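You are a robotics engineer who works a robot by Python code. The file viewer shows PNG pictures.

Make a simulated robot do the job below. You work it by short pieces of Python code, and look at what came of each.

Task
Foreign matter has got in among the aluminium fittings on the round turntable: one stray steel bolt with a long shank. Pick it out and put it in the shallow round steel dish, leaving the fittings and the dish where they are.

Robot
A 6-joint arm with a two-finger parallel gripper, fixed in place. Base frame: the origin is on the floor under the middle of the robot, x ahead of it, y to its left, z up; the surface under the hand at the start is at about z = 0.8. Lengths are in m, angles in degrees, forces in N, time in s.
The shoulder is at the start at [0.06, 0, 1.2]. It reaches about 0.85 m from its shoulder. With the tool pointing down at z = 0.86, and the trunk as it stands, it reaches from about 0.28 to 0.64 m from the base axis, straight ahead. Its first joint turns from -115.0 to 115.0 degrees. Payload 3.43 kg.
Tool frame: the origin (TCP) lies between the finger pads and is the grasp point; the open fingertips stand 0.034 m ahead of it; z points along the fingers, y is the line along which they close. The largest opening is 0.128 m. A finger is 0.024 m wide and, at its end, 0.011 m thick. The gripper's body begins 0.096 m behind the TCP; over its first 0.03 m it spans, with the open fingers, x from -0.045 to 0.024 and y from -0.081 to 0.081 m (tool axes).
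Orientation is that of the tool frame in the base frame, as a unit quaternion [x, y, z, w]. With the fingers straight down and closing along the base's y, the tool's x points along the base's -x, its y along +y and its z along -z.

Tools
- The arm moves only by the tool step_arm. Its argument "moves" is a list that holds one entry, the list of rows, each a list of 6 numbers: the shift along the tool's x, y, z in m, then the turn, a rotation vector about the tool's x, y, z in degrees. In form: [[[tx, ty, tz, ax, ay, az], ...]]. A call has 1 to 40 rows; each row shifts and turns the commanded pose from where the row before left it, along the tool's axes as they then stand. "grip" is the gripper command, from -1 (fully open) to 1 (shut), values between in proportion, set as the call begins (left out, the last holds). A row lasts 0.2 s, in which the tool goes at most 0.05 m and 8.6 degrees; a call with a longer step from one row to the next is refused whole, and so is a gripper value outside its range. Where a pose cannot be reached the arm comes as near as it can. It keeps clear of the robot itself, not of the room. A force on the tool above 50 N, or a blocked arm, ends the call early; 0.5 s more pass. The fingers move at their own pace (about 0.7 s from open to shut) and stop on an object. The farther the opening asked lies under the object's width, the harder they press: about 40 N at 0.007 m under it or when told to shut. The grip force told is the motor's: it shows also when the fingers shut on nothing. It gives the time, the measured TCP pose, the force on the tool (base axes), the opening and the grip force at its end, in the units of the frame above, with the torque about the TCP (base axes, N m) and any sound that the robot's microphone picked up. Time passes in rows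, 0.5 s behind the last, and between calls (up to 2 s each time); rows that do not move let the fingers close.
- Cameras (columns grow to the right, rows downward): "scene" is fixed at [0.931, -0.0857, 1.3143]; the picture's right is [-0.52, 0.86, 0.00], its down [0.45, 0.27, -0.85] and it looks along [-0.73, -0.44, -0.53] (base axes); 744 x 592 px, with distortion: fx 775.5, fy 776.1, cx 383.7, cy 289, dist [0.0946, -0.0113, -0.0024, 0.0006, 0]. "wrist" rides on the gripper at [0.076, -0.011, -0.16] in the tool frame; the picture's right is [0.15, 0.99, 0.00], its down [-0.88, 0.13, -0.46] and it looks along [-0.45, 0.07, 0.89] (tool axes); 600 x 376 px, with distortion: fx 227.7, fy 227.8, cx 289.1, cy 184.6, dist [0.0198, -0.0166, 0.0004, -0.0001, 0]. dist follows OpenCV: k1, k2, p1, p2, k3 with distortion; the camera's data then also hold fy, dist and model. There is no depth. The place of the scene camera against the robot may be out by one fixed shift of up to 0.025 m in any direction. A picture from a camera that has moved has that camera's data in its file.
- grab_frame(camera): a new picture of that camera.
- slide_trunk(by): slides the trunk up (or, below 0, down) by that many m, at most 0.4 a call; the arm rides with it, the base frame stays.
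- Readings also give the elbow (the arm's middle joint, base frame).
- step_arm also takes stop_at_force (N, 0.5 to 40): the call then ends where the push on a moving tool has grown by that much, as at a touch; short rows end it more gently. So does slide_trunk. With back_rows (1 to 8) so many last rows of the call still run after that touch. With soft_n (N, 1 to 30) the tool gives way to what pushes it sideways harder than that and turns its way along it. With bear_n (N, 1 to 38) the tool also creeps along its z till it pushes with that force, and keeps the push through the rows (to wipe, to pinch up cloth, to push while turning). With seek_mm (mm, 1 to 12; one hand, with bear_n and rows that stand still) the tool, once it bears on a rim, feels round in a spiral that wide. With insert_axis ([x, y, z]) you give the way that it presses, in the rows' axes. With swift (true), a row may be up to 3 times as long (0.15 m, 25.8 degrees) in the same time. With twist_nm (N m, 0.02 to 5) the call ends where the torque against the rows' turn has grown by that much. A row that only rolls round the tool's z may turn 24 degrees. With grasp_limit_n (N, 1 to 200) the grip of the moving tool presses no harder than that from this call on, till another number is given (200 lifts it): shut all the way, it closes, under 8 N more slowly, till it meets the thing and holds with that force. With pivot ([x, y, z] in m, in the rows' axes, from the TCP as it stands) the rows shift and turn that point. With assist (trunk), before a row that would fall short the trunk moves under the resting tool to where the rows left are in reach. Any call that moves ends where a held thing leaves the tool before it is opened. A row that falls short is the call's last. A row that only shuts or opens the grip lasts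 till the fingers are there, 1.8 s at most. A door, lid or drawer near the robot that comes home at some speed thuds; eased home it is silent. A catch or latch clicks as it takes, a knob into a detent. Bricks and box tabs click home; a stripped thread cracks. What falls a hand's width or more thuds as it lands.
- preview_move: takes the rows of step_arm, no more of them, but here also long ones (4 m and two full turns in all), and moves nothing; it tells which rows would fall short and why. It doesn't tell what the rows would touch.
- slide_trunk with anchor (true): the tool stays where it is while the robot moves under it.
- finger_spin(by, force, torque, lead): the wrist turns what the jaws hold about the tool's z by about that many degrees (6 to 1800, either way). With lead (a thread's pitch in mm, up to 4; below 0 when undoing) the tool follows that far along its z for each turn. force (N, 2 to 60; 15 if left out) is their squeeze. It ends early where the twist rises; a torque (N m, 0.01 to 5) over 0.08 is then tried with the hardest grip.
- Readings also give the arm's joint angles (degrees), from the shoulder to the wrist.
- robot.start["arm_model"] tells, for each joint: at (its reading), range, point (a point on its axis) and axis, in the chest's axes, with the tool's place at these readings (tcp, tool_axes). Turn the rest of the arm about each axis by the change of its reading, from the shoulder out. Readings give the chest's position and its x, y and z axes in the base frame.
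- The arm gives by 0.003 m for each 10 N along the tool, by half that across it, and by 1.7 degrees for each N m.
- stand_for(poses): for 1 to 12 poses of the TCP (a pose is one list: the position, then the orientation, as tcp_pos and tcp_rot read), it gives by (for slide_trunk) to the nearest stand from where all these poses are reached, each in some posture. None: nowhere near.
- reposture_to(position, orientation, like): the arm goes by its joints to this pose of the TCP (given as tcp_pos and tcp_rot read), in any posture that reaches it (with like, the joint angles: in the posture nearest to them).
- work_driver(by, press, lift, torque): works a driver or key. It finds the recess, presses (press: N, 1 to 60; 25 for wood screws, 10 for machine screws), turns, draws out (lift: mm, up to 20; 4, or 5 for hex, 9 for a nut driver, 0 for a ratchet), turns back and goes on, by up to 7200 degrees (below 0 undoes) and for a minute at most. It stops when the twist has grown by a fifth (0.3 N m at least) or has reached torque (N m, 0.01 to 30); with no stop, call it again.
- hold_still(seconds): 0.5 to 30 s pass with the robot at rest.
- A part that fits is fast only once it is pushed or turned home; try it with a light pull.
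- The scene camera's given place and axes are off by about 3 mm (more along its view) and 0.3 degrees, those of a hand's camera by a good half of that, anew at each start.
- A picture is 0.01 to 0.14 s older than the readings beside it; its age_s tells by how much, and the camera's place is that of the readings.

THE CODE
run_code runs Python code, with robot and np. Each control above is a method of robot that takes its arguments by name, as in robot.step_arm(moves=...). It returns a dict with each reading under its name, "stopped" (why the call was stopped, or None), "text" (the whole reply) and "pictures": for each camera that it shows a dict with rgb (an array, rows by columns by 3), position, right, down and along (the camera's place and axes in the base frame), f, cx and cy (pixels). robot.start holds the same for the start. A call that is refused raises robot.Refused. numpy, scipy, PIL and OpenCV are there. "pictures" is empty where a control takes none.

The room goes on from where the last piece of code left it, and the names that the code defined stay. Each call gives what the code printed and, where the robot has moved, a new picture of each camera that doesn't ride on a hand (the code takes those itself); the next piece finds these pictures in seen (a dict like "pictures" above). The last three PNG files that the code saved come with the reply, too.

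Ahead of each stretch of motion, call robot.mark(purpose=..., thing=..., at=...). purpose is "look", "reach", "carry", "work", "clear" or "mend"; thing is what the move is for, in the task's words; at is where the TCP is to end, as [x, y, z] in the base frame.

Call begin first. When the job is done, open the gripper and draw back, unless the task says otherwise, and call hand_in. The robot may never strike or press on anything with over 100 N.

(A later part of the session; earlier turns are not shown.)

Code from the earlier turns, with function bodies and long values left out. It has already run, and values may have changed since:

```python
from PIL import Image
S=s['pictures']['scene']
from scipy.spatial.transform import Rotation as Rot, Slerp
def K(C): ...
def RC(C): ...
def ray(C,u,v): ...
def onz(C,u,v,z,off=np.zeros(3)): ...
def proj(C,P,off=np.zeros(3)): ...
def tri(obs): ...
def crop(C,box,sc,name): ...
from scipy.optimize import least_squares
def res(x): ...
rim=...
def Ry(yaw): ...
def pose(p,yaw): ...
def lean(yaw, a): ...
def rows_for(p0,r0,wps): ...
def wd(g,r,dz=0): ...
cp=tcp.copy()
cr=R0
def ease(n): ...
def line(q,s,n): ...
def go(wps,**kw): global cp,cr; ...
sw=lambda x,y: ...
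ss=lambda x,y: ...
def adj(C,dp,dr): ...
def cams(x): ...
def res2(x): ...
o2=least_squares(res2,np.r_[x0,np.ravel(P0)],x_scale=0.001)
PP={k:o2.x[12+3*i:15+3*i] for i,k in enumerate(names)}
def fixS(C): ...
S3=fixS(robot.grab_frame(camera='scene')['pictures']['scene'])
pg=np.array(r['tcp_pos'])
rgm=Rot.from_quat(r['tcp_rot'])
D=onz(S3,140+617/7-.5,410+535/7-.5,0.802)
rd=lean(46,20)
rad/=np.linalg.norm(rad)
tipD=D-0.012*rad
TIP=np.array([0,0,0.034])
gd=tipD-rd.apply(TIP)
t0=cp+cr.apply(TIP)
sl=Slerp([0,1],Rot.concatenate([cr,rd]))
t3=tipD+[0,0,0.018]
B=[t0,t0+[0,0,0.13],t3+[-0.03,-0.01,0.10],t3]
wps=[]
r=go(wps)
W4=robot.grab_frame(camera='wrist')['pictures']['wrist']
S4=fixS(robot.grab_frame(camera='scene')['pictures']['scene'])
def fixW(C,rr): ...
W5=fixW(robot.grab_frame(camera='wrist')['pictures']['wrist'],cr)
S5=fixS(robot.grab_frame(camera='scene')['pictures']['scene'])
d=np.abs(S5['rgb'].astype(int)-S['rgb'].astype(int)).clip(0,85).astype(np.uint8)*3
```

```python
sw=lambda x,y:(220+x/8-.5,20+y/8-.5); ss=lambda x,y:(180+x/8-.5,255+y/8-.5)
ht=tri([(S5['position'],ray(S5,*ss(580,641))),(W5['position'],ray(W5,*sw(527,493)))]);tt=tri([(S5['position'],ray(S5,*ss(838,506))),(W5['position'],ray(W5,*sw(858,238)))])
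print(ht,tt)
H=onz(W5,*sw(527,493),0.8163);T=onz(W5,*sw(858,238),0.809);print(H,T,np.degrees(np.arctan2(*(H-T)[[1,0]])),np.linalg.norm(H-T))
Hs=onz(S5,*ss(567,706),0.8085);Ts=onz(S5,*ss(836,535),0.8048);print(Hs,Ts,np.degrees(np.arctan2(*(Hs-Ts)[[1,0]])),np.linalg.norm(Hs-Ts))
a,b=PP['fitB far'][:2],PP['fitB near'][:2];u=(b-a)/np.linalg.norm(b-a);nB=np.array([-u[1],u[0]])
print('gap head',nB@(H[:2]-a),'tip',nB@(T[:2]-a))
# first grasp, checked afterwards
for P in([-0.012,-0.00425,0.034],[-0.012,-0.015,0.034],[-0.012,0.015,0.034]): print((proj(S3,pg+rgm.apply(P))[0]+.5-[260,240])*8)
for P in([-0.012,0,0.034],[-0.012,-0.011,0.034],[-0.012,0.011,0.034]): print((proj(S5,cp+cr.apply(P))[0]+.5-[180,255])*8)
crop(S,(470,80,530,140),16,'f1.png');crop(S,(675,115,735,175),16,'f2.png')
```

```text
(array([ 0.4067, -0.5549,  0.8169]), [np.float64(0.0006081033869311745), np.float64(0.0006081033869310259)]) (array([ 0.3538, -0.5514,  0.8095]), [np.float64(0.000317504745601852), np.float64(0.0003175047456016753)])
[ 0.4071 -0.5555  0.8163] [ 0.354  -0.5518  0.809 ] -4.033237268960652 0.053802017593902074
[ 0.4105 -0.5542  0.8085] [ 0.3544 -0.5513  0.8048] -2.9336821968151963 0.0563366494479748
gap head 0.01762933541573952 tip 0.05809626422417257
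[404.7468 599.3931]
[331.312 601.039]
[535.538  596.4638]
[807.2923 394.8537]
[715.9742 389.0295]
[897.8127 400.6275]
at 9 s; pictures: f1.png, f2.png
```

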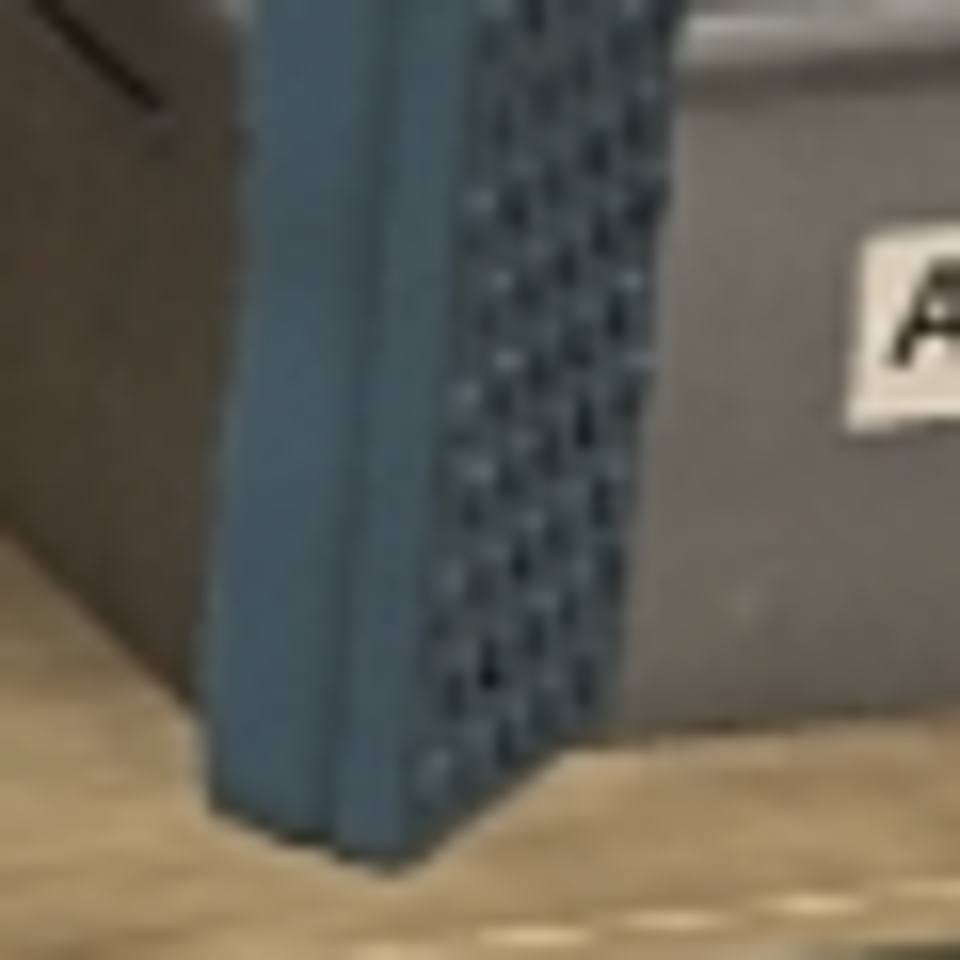

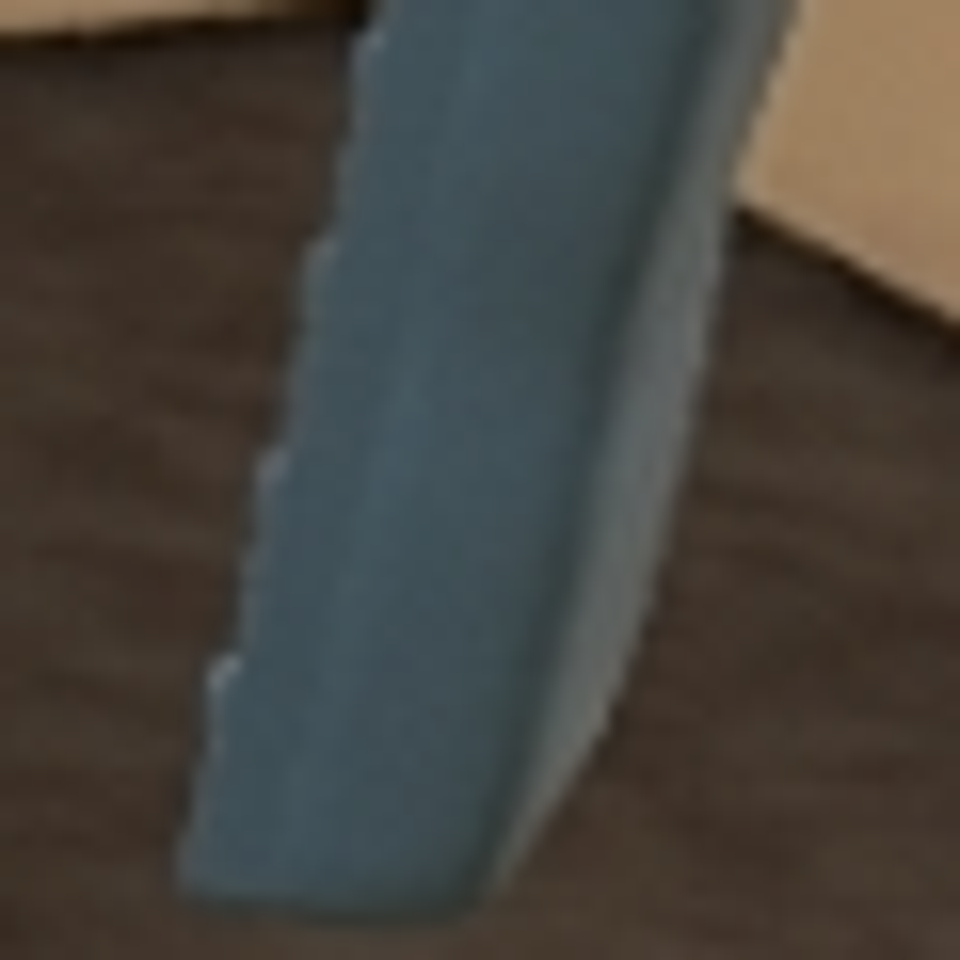

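```python
for p in((465,40),(437,570),(405,930)): print('plate foot',nB@(onz(W5,*sw(*p),0.8)[:2]-a))
ax=np.array([np.cos(np.radians(-3.6)),np.sin(np.radians(-3.6)),0])
G=np.array([0.354,-0.5515,0.8035])+0.032*ax
for pit in(5,-5):
    rg2=Ry(-3.6)*Rot.from_euler('y',pit,degrees=True)*Rot.from_euler('x',11,degrees=True); print(pit,rg2.apply([0,0,1]),rg2.apply([1,0,0]),wd(G-rg2.apply(TIP),rg2))
g2=G-rg2.apply(TIP)
for zz,th in((0.034,0.011),(0.0,0.011),(-0.01,0.016)):
    P=g2+rg2.apply([-0.012,-0.012-th,zz]); print(P,nB@(P[:2]-a))
pre2=g2-rg2.apply([0,0,0.035])
print(robot.preview_move(moves=[rows_for(cp,cr,line(pre2,rg2,10)+[(g2,rg2)])])['text'])
```

```text
plate foot 0.0005301768527832074
plate foot 0.0009531675786940206
plate foot -0.0009272191877876044
5 [-0.0974 -0.1851 -0.9779] [-0.9942  0.0626  0.0872] 0.6242905712031798
-5 [ 0.0734 -0.1958 -0.9779] [-0.9942  0.0626 -0.0872] 0.5955018136685419
[ 0.3961 -0.5768  0.8089] 0.010566638352169934
[ 0.3936 -0.5701  0.8422] 0.017020379293373532
[ 0.3924 -0.573   0.8529] 0.01575847642183732
every row is in reach
at 9 s; pictures: scene
```

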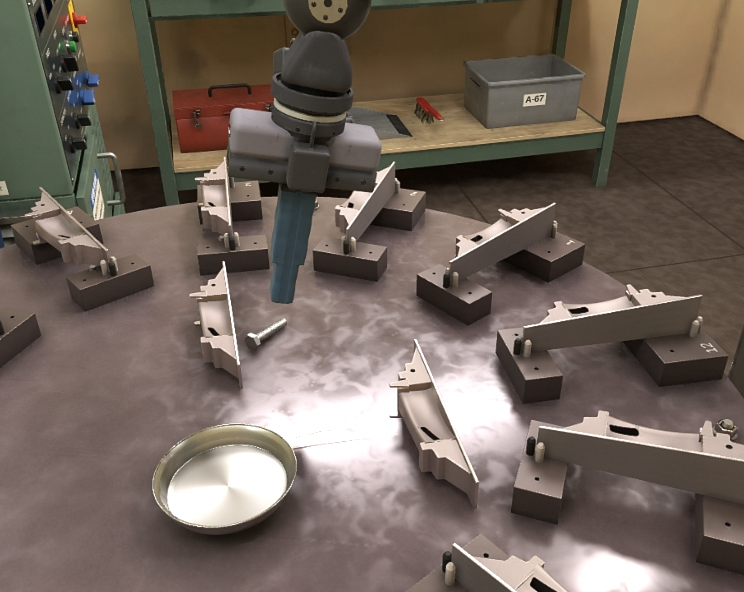

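```python
robot.mark(purpose='mend',thing='stray steel bolt',at=list(map(float,g2)))
r=go(line(pre2,rg2,10),grip=0.625)
def snap(r):
    p=np.array(r['tcp_pos']);q=Rot.from_quat(r['tcp_rot'])
    print('tip',p+q.apply(TIP))
    return fixW(robot.grab_frame(camera='wrist')['pictures']['wrist'],q),fixS(robot.grab_frame(camera='scene')['pictures']['scene']),p,q
W6,S6,p6,q6=snap(r)
crop(W6,(220,70,360,210),8,'w6.png'); crop(S6,(190,255,330,395),8,'s6.png')
print((proj(W6,[H,T])+.5-[220,70])*8)
```

```text
time: 12.0
tcp_pos: [0.3806, -0.5393, 0.8711]
tcp_rot: [0.035, 0.994, -0.095, 0.043]
force: [-0.7, 0.6, 0.1]
torque: [-0.01, -0.03, 0.01]
grip_width: 0.024
finger_force: 0.0
joint angles: [58.5, 76.1, 0.0, 44.0, -2.6, 48.1, -53.0]
elbow: [0.213, -0.2514, 1.2374]
joints allow a turn about the tool's z of: [220.0, -120.0]
trunk travel left (down, up): [-0.88, 0.11]
chest position: [-0.0001, -0.0001, 1.2]
chest axes: [[1.0, 0.0, 0.0], [0.0, 1.0, 0.0], [0.0, 0.0, 1.0]]
cmd [ 0.3809 -0.54    0.871 ] [ 0.0354  0.9938 -0.0971  0.0404]
tip [ 0.3833 -0.5458  0.8378]
[[518.052  838.6766]
 [588.7239 424.0739]]
at 12 s; pictures: scene, w6.png, s6.png
```

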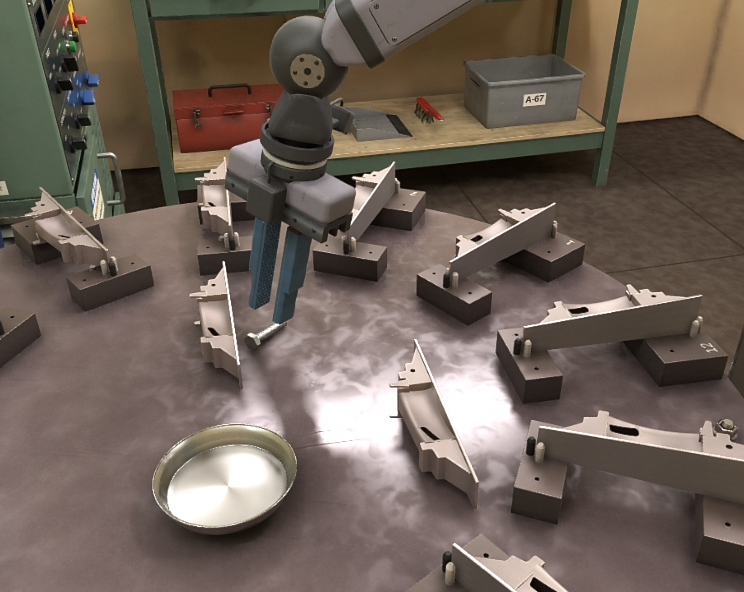

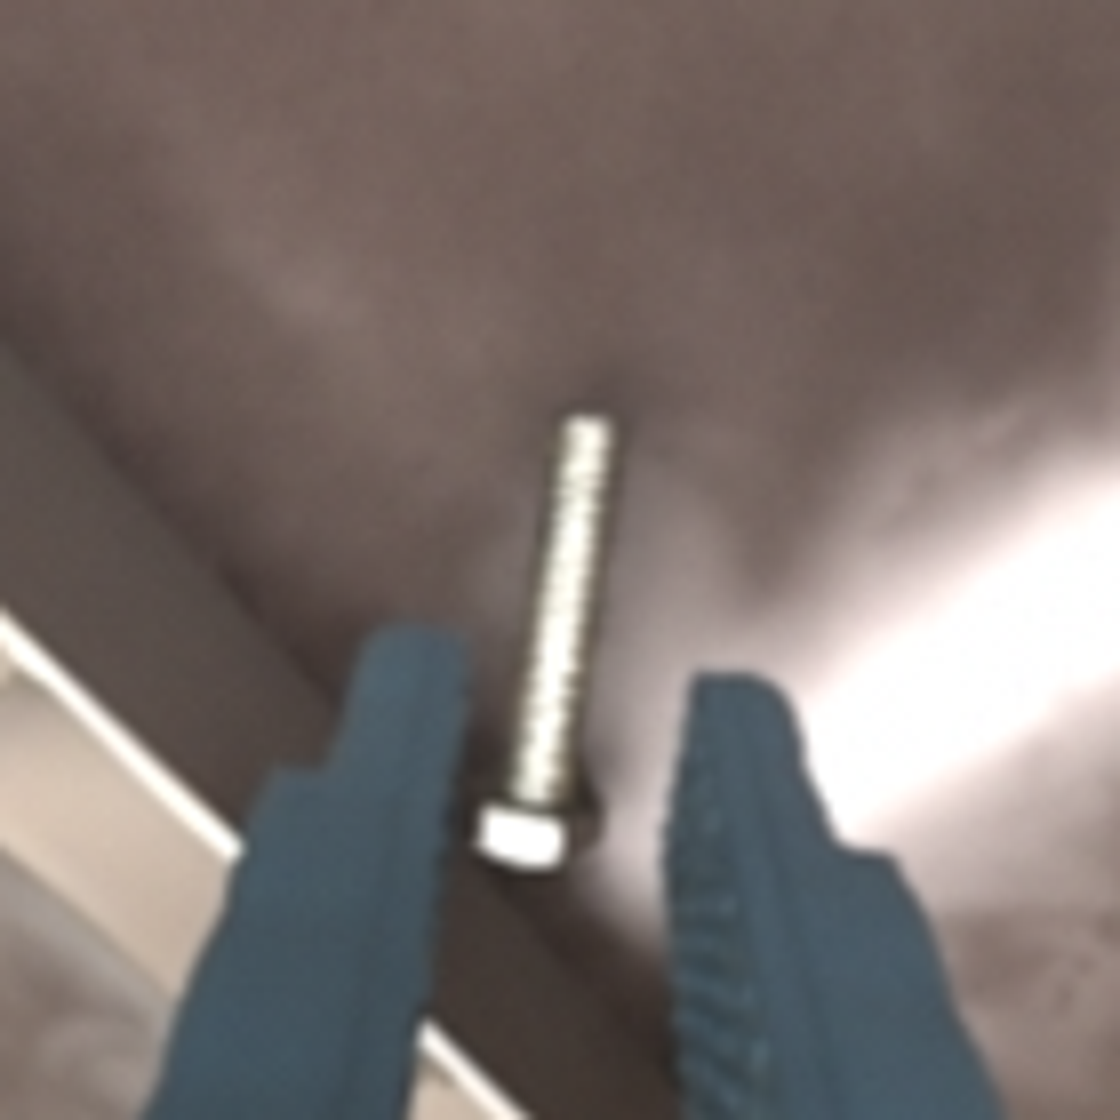

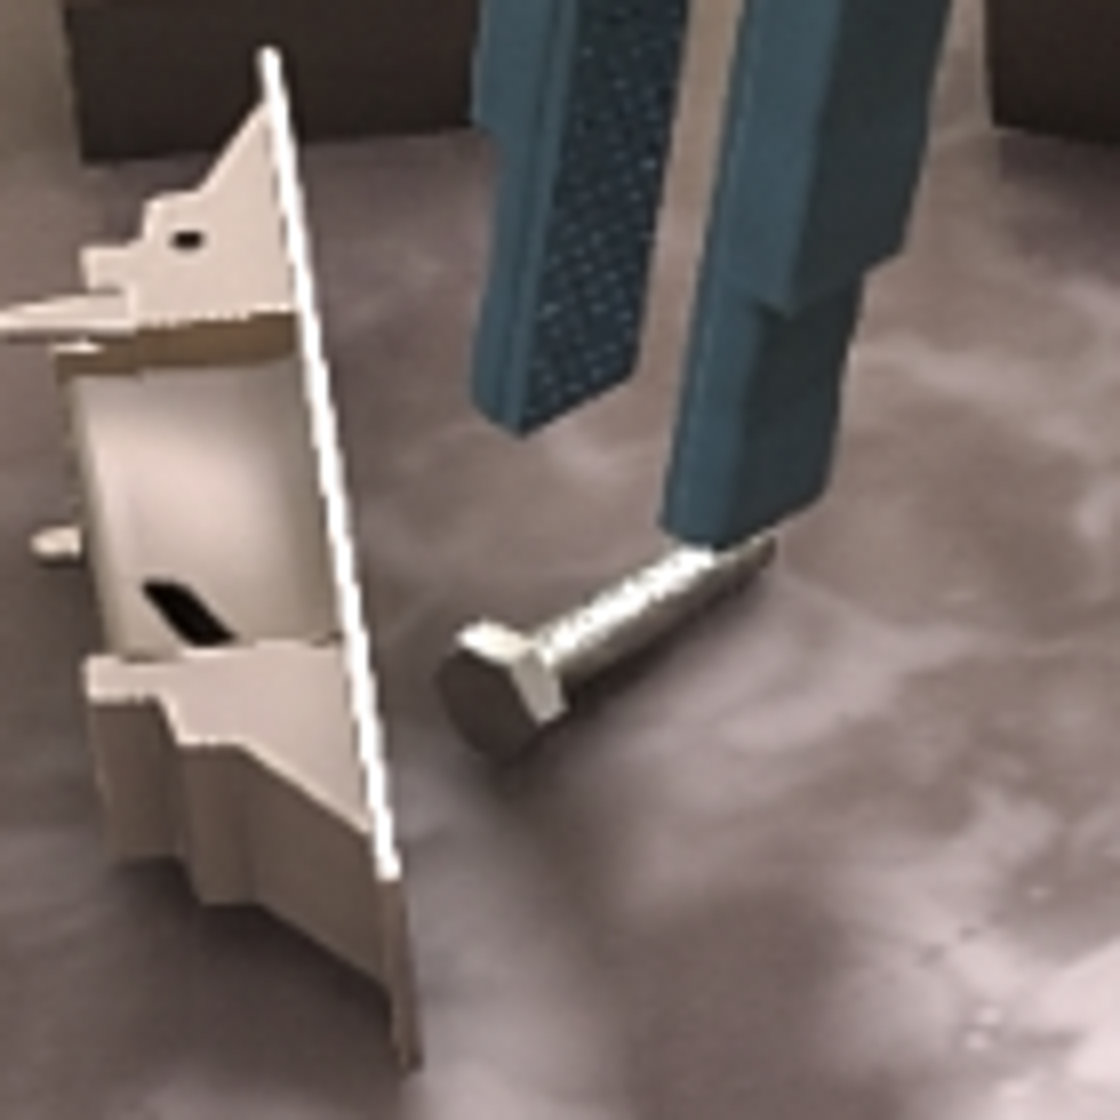

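```python
g2=G+[0,-0.0005,-0.0003]-rg2.apply(TIP)
robot.mark(purpose='mend',thing='stray steel bolt',at=list(map(float,g2)))
r=go(line(g2,rg2,7))
W7,S7,p7,q7=snap(r)
crop(W7,(220,90,360,230),6,'w7.png'); crop(S7,(220,280,310,370),10,'s7.png')
```

```text
time: 13.7
tcp_pos: [0.382, -0.5474, 0.8379]
tcp_rot: [0.034, 0.994, -0.094, 0.042]
force: [-1.5, 1.5, 4.3]
torque: [0.13, 0.08, -0.03]
grip_width: 0.024
finger_force: 0.4
joint angles: [58.8, 85.2, 0.0, 31.9, -2.4, 51.3, -53.5]
elbow: [0.2143, -0.2554, 1.1906]
joints allow a turn about the tool's z of: [220.0, -120.0]
trunk travel left (down, up): [-0.88, 0.11]
chest position: [-0.0005, 0.0009, 1.2]
chest axes: [[1.0, 0.0, 0.0004], [0.0, 1.0, -0.0005], [-0.0004, 0.0005, 1.0]]
cmd [ 0.3834 -0.5474  0.8364] [ 0.0354  0.9938 -0.0971  0.0404]
tip [ 0.3846 -0.5539  0.8046]
at 14 s; pictures: scene, w7.png, s7.png
```

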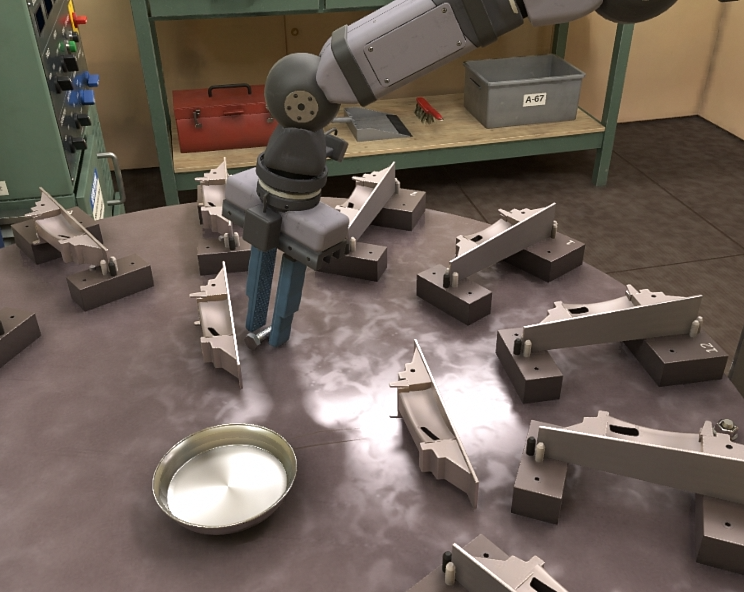

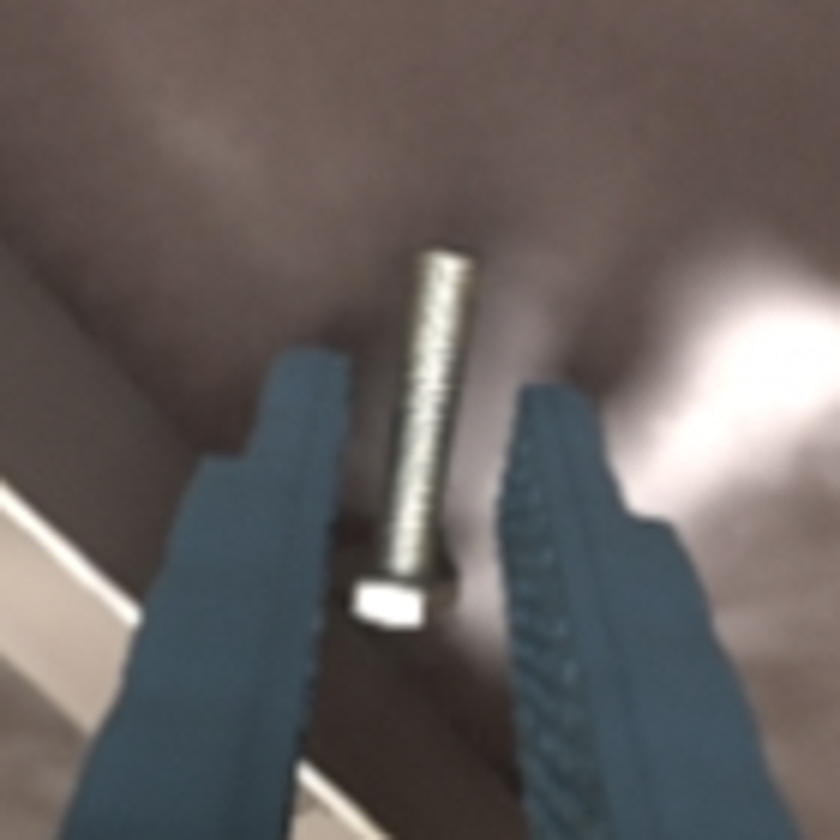

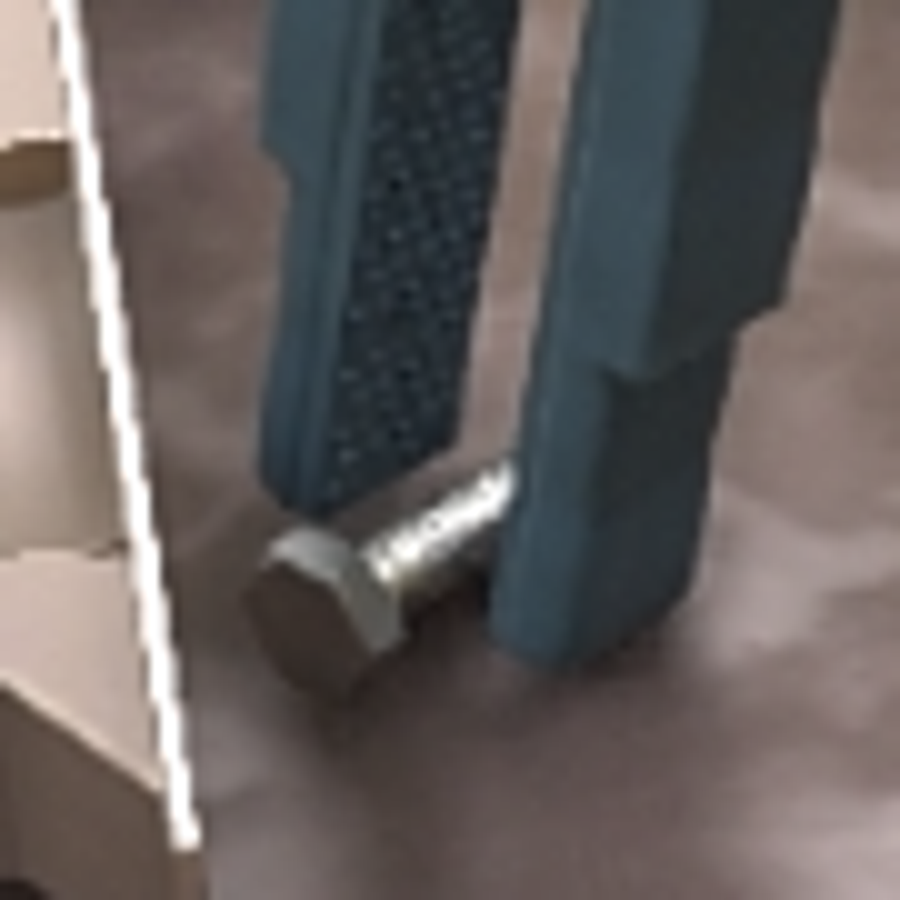

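```python
robot.mark(purpose='mend',thing='stray steel bolt',at=list(map(float,g2)))
r=go([(g2,rg2)],grip=1,grasp_limit_n=14)
W8,S8,p8,q8=snap(r)
crop(W8,(220,90,360,230),6,'w8.png'); crop(S8,(220,280,310,370),10,'s8.png')
```

```text
time: 15.1
tcp_pos: [0.3826, -0.5476, 0.8372]
tcp_rot: [0.035, 0.994, -0.096, 0.041]
force: [0.8, 0.2, 1.6]
mean force: [-0.13, 1.54, 2.9]
torque: [0.02, 0.09, -0.02]
grip_width: 0.0087
finger_force: 21.0
joint angles: [58.7, 85.6, 0.0, 31.3, -2.7, 51.4, -53.3]
elbow: [0.214, -0.2547, 1.1891]
joints allow a turn about the tool's z of: [220.0, -120.0]
trunk travel left (down, up): [-0.88, 0.11]
chest position: [-0.0003, 0.0005, 1.1999]
chest axes: [[1.0, 0.0, 0.0001], [0.0, 1.0, -0.0002], [-0.0001, 0.0002, 1.0]]
cmd [ 0.3834 -0.5474  0.8364] [ 0.0354  0.9938 -0.0971  0.0404]
tip [ 0.3851 -0.5542  0.8039]
at 15 s; pictures: scene, w8.png, s8.png
```

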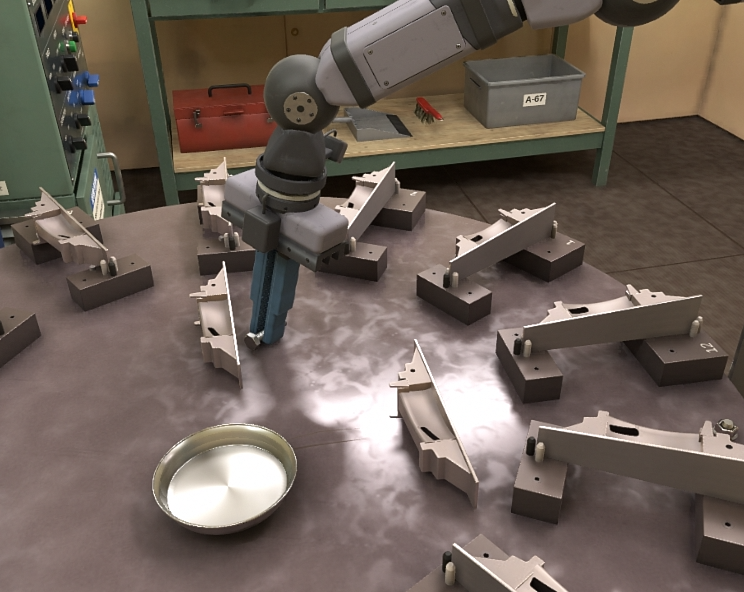

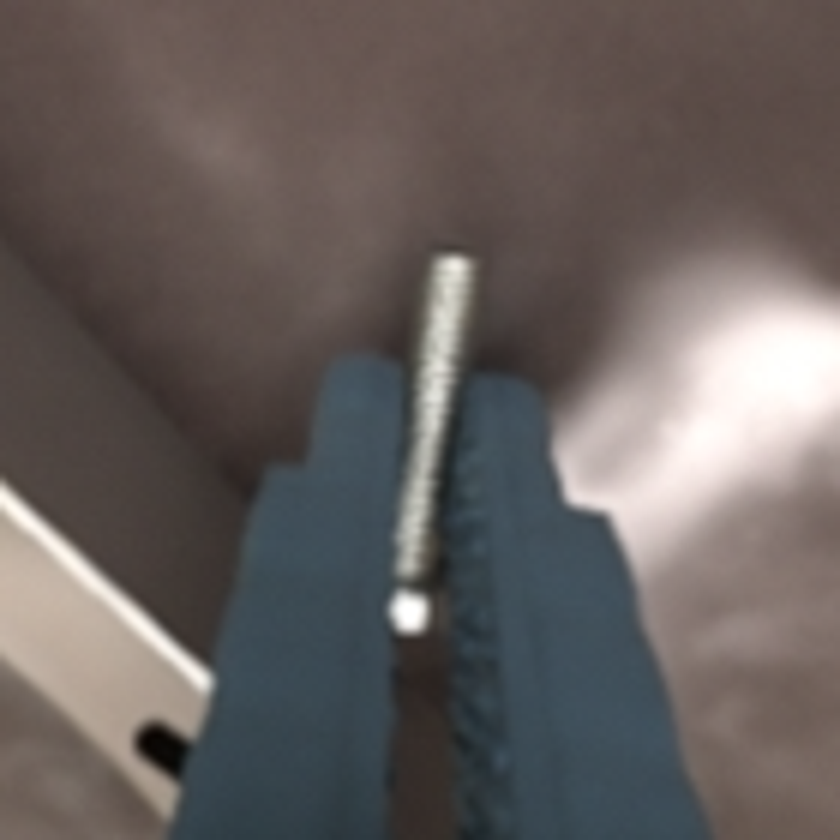

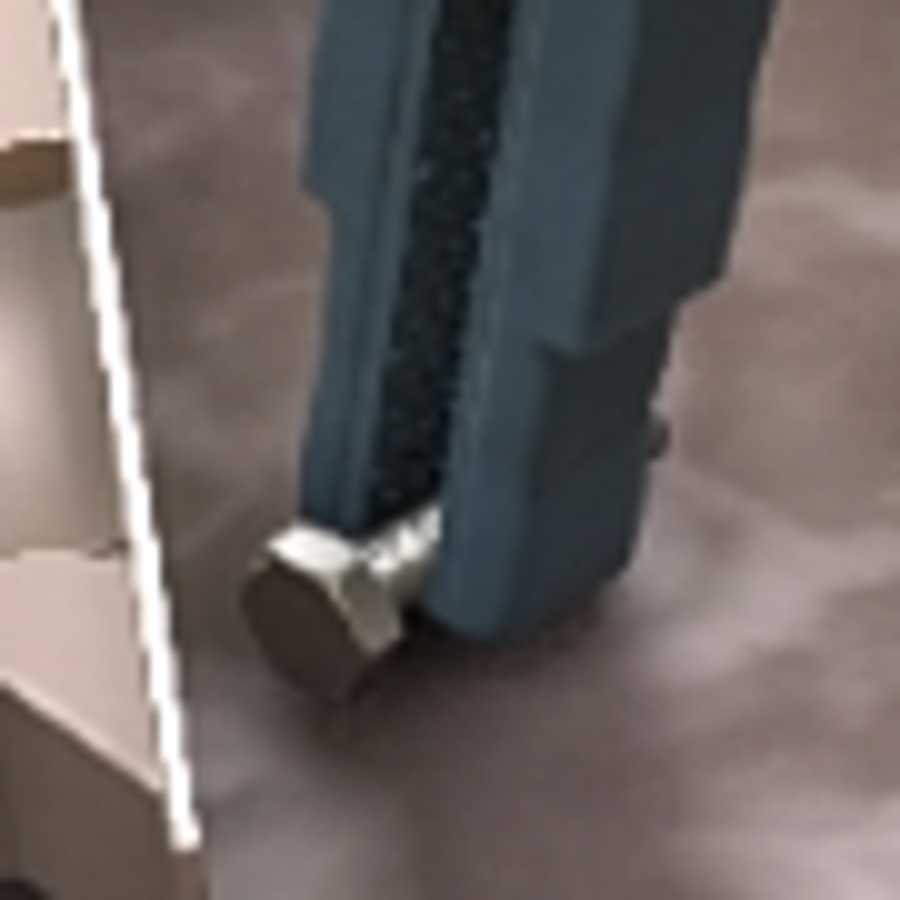

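```python
def ori(yaw,pit,rol): return Ry(yaw)*Rot.from_euler('y',-pit,degrees=True)*Rot.from_euler('x',rol,degrees=True)
def bez(B,s1,n):
    sl=Slerp([0,1],Rot.concatenate([cr,s1]));w=[]
    for t in ease(n):
        tp=(1-t)**3*B[0]+3*t*(1-t)**2*B[1]+3*t*t*(1-t)*B[2]+t**3*B[3]; s=sl(min(1,t*t*(3-2*t)))
        w.append((tp-s.apply(TIP),s))
    return w
rd=ori(35,5,19.5); gd=tipD-rd.apply(TIP); print(wd(gd,rd))
t0=cp+cr.apply(TIP); t3=np.array([0.395,-0.483,0.812])
robot.mark(purpose='carry',thing='stray steel bolt into the shallow round steel dish',at=list(map(float,gd)))
r=go(bez([t0,t0+[0,0.003,0.012],t3+[-0.01,-0.025,0],t3],ori(5,5,11),8))
W9,S9,p9,q9=snap(r)
u,v=proj(S9,p9+q9.apply(TIP))[0].astype(int)
crop(W9,(220,90,360,230),6,'w9.png'); crop(S9,(u-45,v-55,u+45,v+35),10,'s9.png')
```

```text
0.5845357751388109
time: 17.1
tcp_pos: [0.3912, -0.4762, 0.8453]
tcp_rot: [-0.039, 0.994, -0.092, 0.05]
force: [0.7, -0.6, -0.9]
torque: [0.02, 0.01, -0.02]
grip_width: 0.0087
finger_force: 20.8
joint angles: [54.9, 68.1, 0.0, 66.5, -1.8, 33.4, -57.9]
elbow: [0.2268, -0.2348, 1.2753]
joints allow a turn about the tool's z of: [230.0, -110.0]
trunk travel left (down, up): [-0.88, 0.11]
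chest position: [-0.0, 0.0004, 1.1999]
chest axes: [[1.0, 0.0, -0.0001], [0.0, 1.0, -0.0001], [0.0001, 0.0001, 1.0]]
cmd [ 0.3915 -0.4768  0.8452] [-0.0392  0.9937 -0.0938  0.0476]
tip [ 0.3948 -0.4823  0.812 ]
at 17 s; pictures: scene, w9.png, s9.png
```

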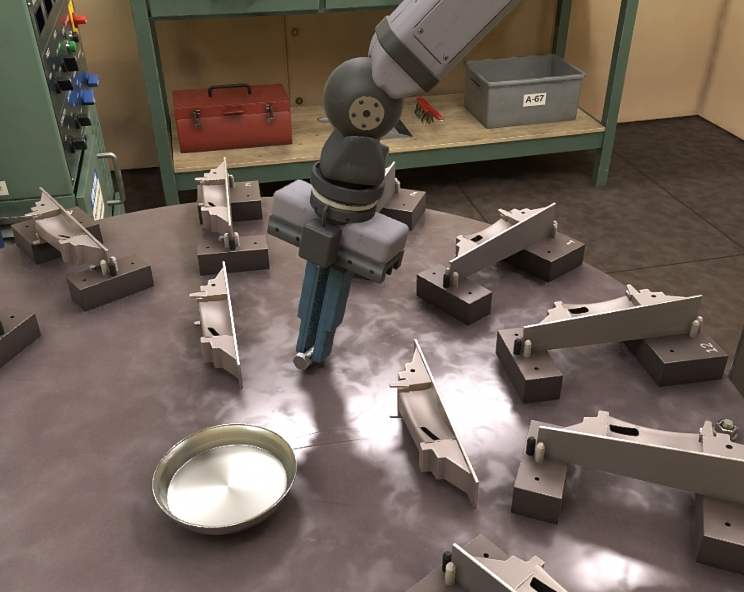

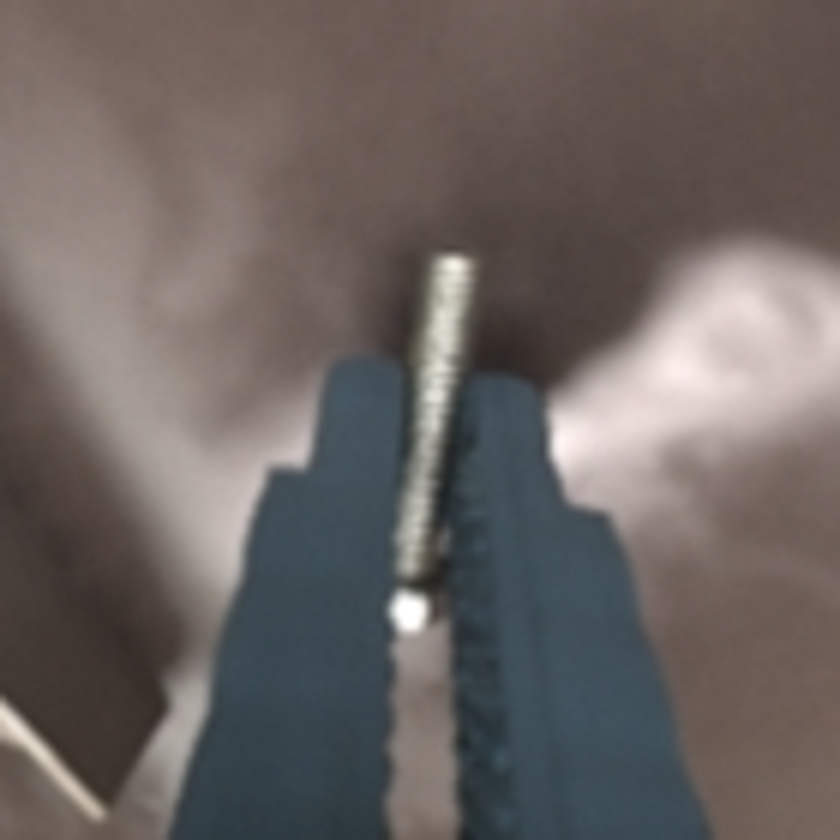

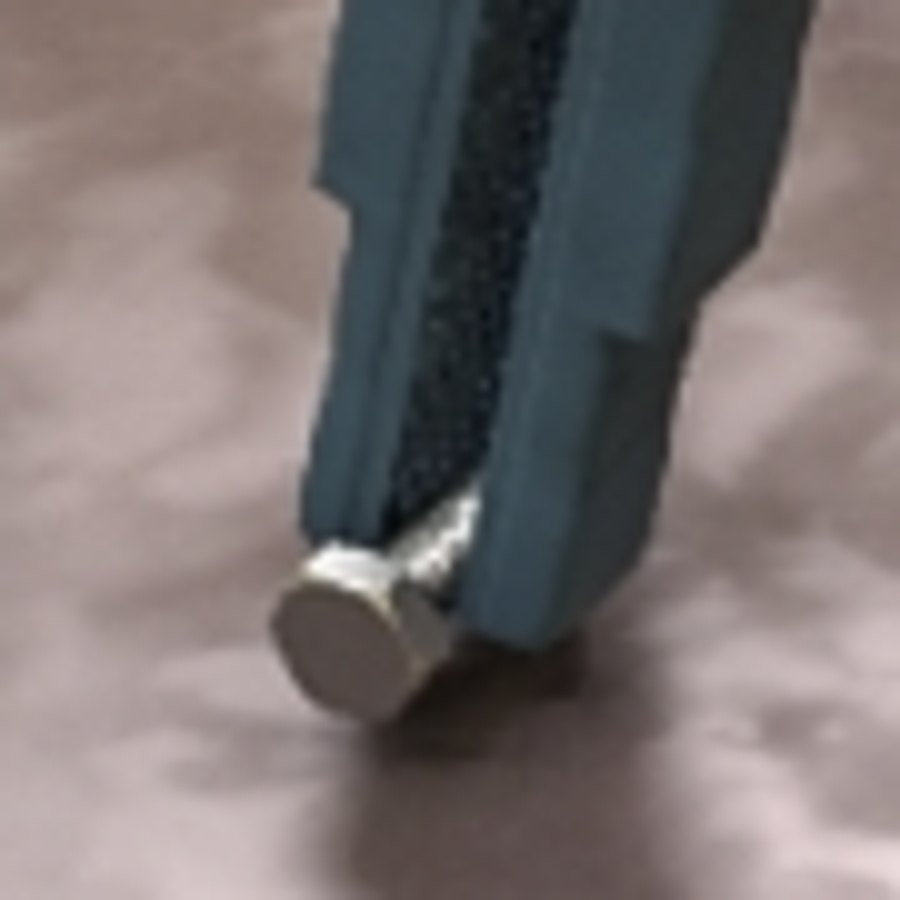

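```python
tipD=np.array([0.573,-0.4315,0.809]); gd=tipD-rd.apply(TIP)
t0=cp+cr.apply(TIP); t3=tipD+[0,0,0.009]
B=[t0,t0+[0.05,0.03,0.04],t3+[-0.003,0,0.065],t3]
pts=np.array([[x,y,z] for x in(-0.026,-0.019,0,0.032) for y in(-0.015,0.015) for z in(0.036,)]+[[-0.022,0,0.040]])
m=1;mB=1
for p,s in bez(B,rd,100):
    P=p+s.apply(pts); m=min(m,np.hypot(np.linalg.norm(P[:,:2]-D[:2],axis=1)-0.06,np.maximum(P[:,2]-0.821,0)).min()); mB=min(mB,np.linalg.norm(P[:,:2]-PP['fitB near'][:2],axis=1).min())
print(m,mB); wps=bez(B,rd,15); pv=robot.preview_move(moves=[rows_for(cp,cr,wps+[(gd,rd)])])['text']; print(pv)
assert m>0.012 and mB>0.02 and 'every row' in pv
robot.mark(purpose='carry',thing='stray steel bolt into the shallow round steel dish',at=list(map(float,gd)))
r=go(wps)
Wa,Sa,pa,qa=snap(r)
crop(Wa,(190,70,390,250),5,'wa.png'); crop(Sa,(140,390,310,545),6,'sa.png')
```

```text
0.015185739842366167 0.04081524897590928
every row is in reach
time: 20.3
tcp_pos: [0.5632, -0.425, 0.8517]
tcp_rot: [-0.289, 0.942, -0.147, 0.092]
force: [-3.9, 0.6, 4.1]
torque: [0.0, 0.15, 0.05]
grip_width: 0.0087
finger_force: 20.8
joint angles: [40.0, 79.7, 0.0, 42.5, -0.5, 37.8, -73.6]
elbow: [0.2892, -0.1932, 1.2177]
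joints allow a turn about the tool's z of: [240.0, -100.0]
trunk travel left (down, up): [-0.88, 0.11]
chest position: [-0.001, 0.0008, 1.2001]
chest axes: [[1.0, 0.0, 0.0008], [0.0, 1.0, -0.0004], [-0.0008, 0.0004, 1.0]]
cmd [ 0.5642 -0.4238  0.8499] [-0.289   0.9413 -0.1484  0.0919]
tip [ 0.572  -0.4326  0.8197]
at 20 s; pictures: scene, wa.png, sa.png
```

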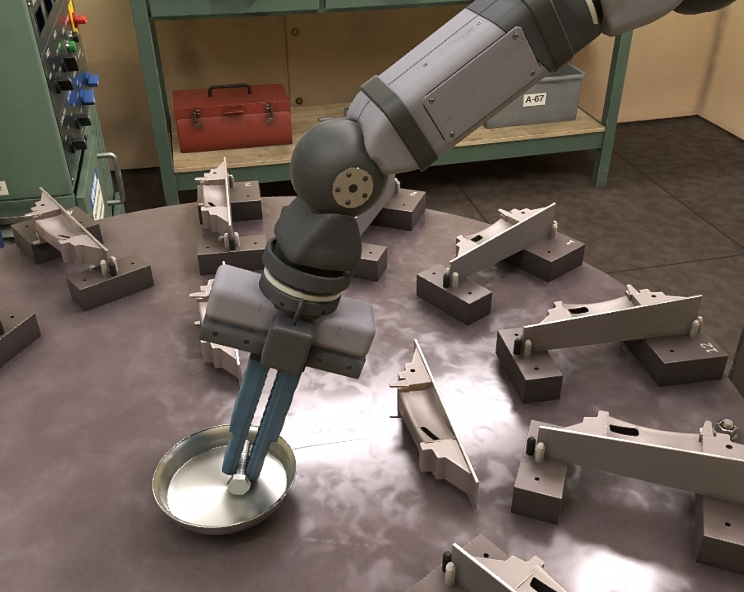

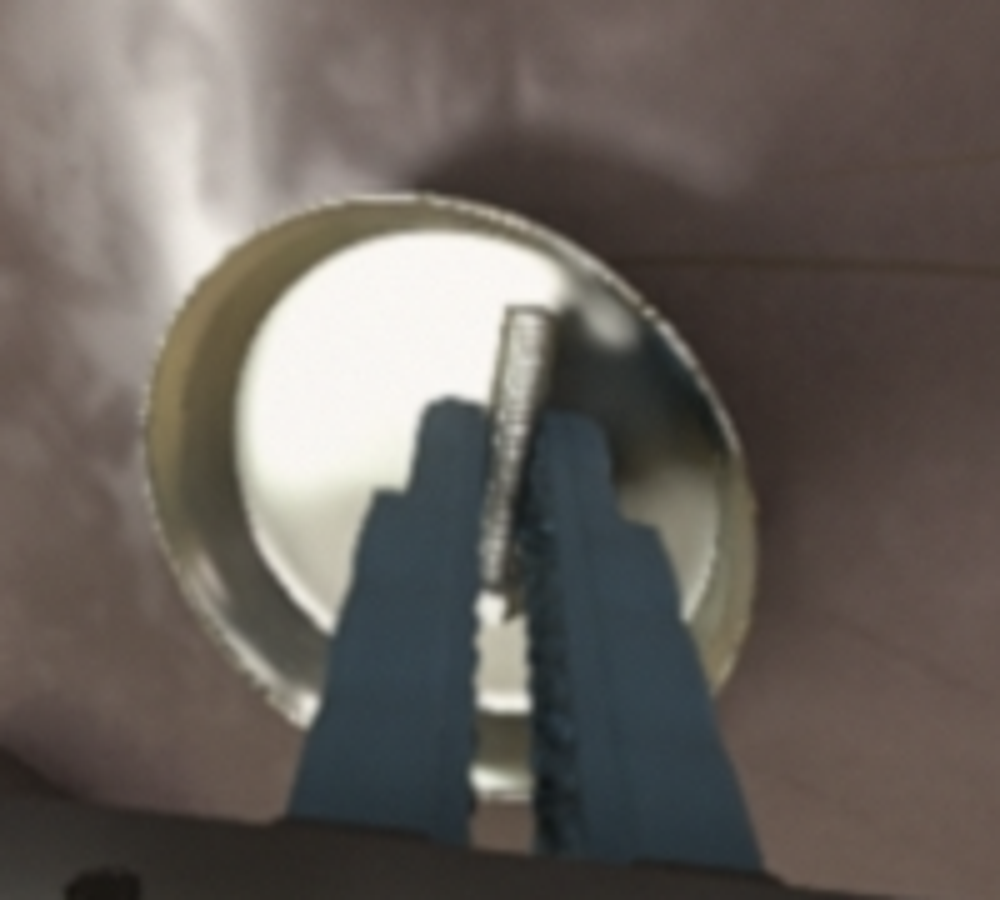

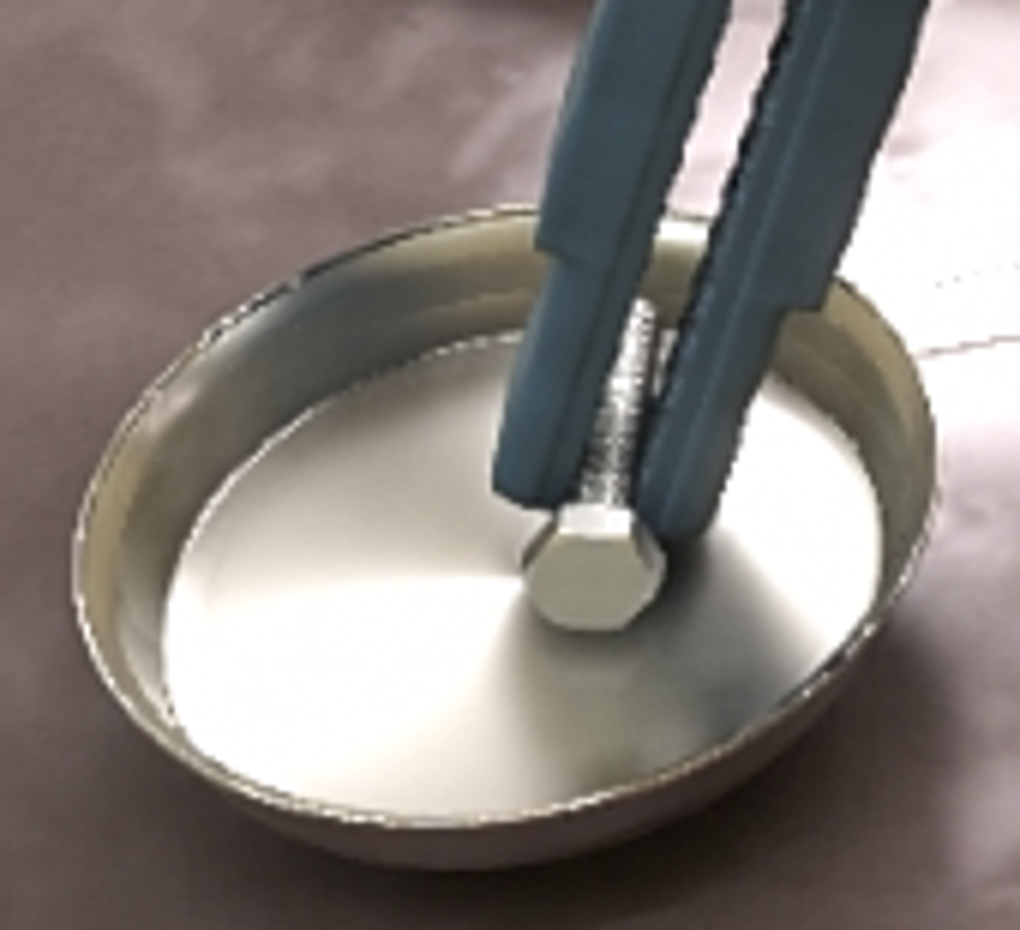

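```python
sw=lambda x,y:(190+x/5-.5,70+y/5-.5); ss=lambda x,y:(140+x/6-.5,390+y/6-.5)
fl_w=[sw(*p) for p in[(238,420),(255,345),(310,268),(380,236),(440,230),(510,245),(250,510),(290,585),(325,628),(500,712),(700,605),(720,520)]]
fl_s=[ss(*p) for p in[(163,640),(180,560),(240,465),(330,395),(430,352),(500,335),(800,385),(860,450),(882,520),(175,715)]]
rm_w=[sw(*p) for p in[(143,440),(165,330),(230,250),(320,203),(410,192),(520,220),(650,310),(735,440),(757,560),(735,670),(500,802),(270,700),(180,590)]]
rm_s=[ss(*p) for p in[(76,570),(110,450),(210,335),(350,245),(500,208),(860,295),(920,385),(937,470),(900,590),(800,700),(620,795),(430,826),(250,790),(120,690)]]
for nm,a_,b_ in(('floor',fl_w,fl_s),('rim',rm_w,rm_s)):
    f=lambda c:[np.linalg.norm(onz(C,*p,c[2])[:2]-c[:2])-c[3] for C,L in((Wa,a_),(Sa,b_)) for p in L]
    oo=least_squares(f,[0.58,-0.44,0.81,0.05]);print(nm,oo.x,np.abs(oo.fun).max())
print('lowest finger corner',pa+qa.apply([0.009,0.014,0.034]))
d=np.abs(Sa['rgb'].astype(int)-S['rgb'].astype(int)).clip(0,85).astype(np.uint8)*3
Image.fromarray(d).resize((1116,888)).save('diff.png'); crop(Wa,(0,0,600,376),2,'wa.png')
```

```text
floor [ 0.5863 -0.4336  0.8133  0.0501] 0.0008014266683311622
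rim [ 0.5868 -0.4334  0.8305  0.0594] 0.0009343984148499976
lowest finger corner [ 0.5574 -0.4267  0.8143]
at 20 s; pictures: diff.png, wa.png
```

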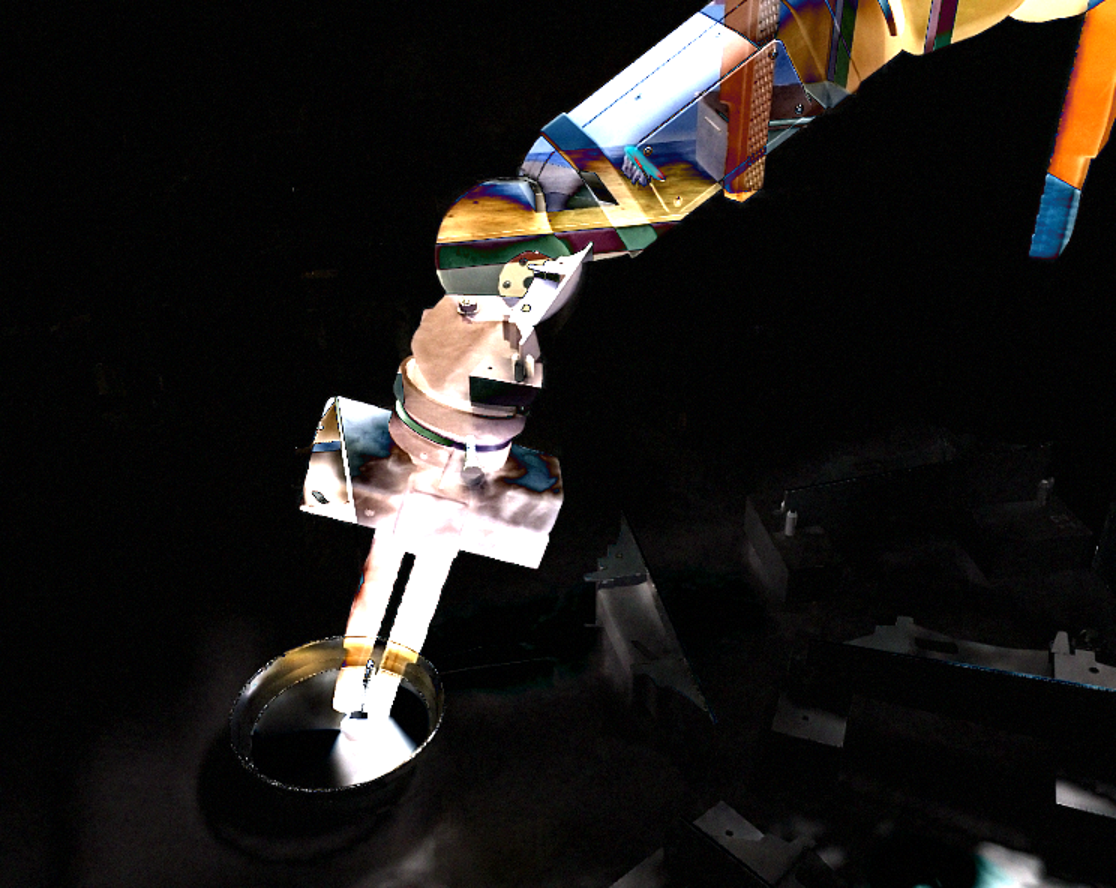

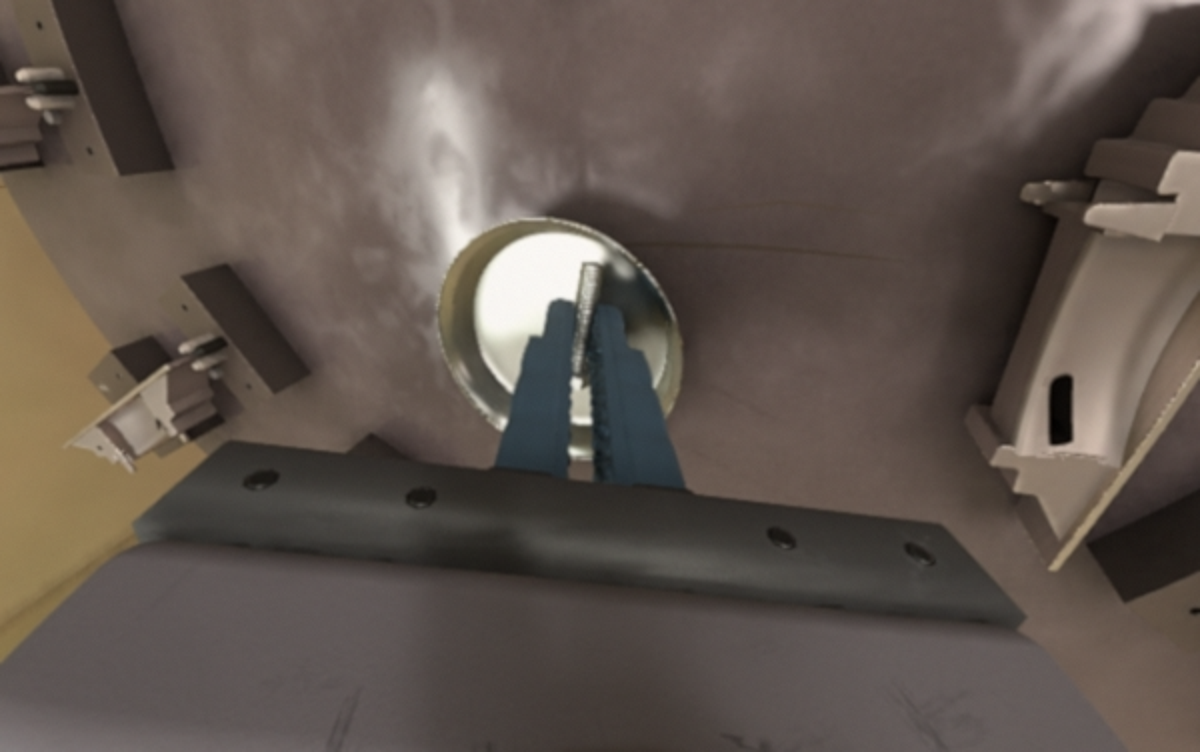

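```python
rel=cp+[0,0,0.0033]
robot.mark(purpose='carry',thing='stray steel bolt into the shallow round steel dish',at=list(map(float,rel)))
r=go([(rel,rd)])
up=rel-rd.apply([0,0,0.02])+[0,0,0.04]
robot.mark(purpose='clear',thing='stray steel bolt in the shallow round steel dish',at=list(map(float,up)))
r=go([(rel,rd)]*3+line(up,rd,6),grip=0.70)
Wb,Sb,pb,qb=snap(r)
crop(Wb,(190,50,390,230),5,'wb.png'); crop(Sb,(140,390,310,545),6,'sb.png')
```

```text
time: 21.0
tcp_pos: [0.5646, -0.4256, 0.852]
tcp_rot: [-0.289, 0.942, -0.146, 0.091]
force: [-0.9, 0.1, -1.0]
torque: [0.0, -0.03, 0.03]
grip_width: 0.0087
finger_force: 20.6
joint angles: [40.1, 79.5, 0.0, 42.5, -0.4, 38.0, -73.8]
elbow: [0.2869, -0.1954, 1.2212]
joints allow a turn about the tool's z of: [240.0, -100.0]
trunk travel left (down, up): [-0.88, 0.11]
chest position: [-0.001, 0.0003, 1.1999]
chest axes: [[1.0, 0.0, 0.0001], [0.0, 1.0, 0.0], [-0.0001, 0.0, 1.0]]
cmd [ 0.5642 -0.4238  0.8532] [-0.289   0.9413 -0.1484  0.0919]
time: 23.5
tcp_pos: [0.5568, -0.4198, 0.9122]
tcp_rot: [-0.289, 0.942, -0.146, 0.091]
force: [0.3, 0.2, -0.8]
torque: [0.02, 0.0, -0.02]
grip_width: 0.0187
finger_force: 0.1
joint angles: [40.1, 68.1, 0.0, 53.7, -0.4, 38.2, -73.8]
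elbow: [0.2804, -0.1872, 1.2802]
joints allow a turn about the tool's z of: [240.0, -100.0]
trunk travel left (down, up): [-0.88, 0.11]
chest position: [-0.0009, 0.0003, 1.1999]
chest axes: [[1.0, 0.0, 0.0], [0.0, 1.0, 0.0], [0.0, 0.0, 1.0]]
cmd [ 0.559  -0.4193  0.912 ] [-0.289   0.9413 -0.1484  0.0919]
tip [ 0.5655 -0.4274  0.8802]
at 23 s; pictures: scene, wb.png, sb.png
```

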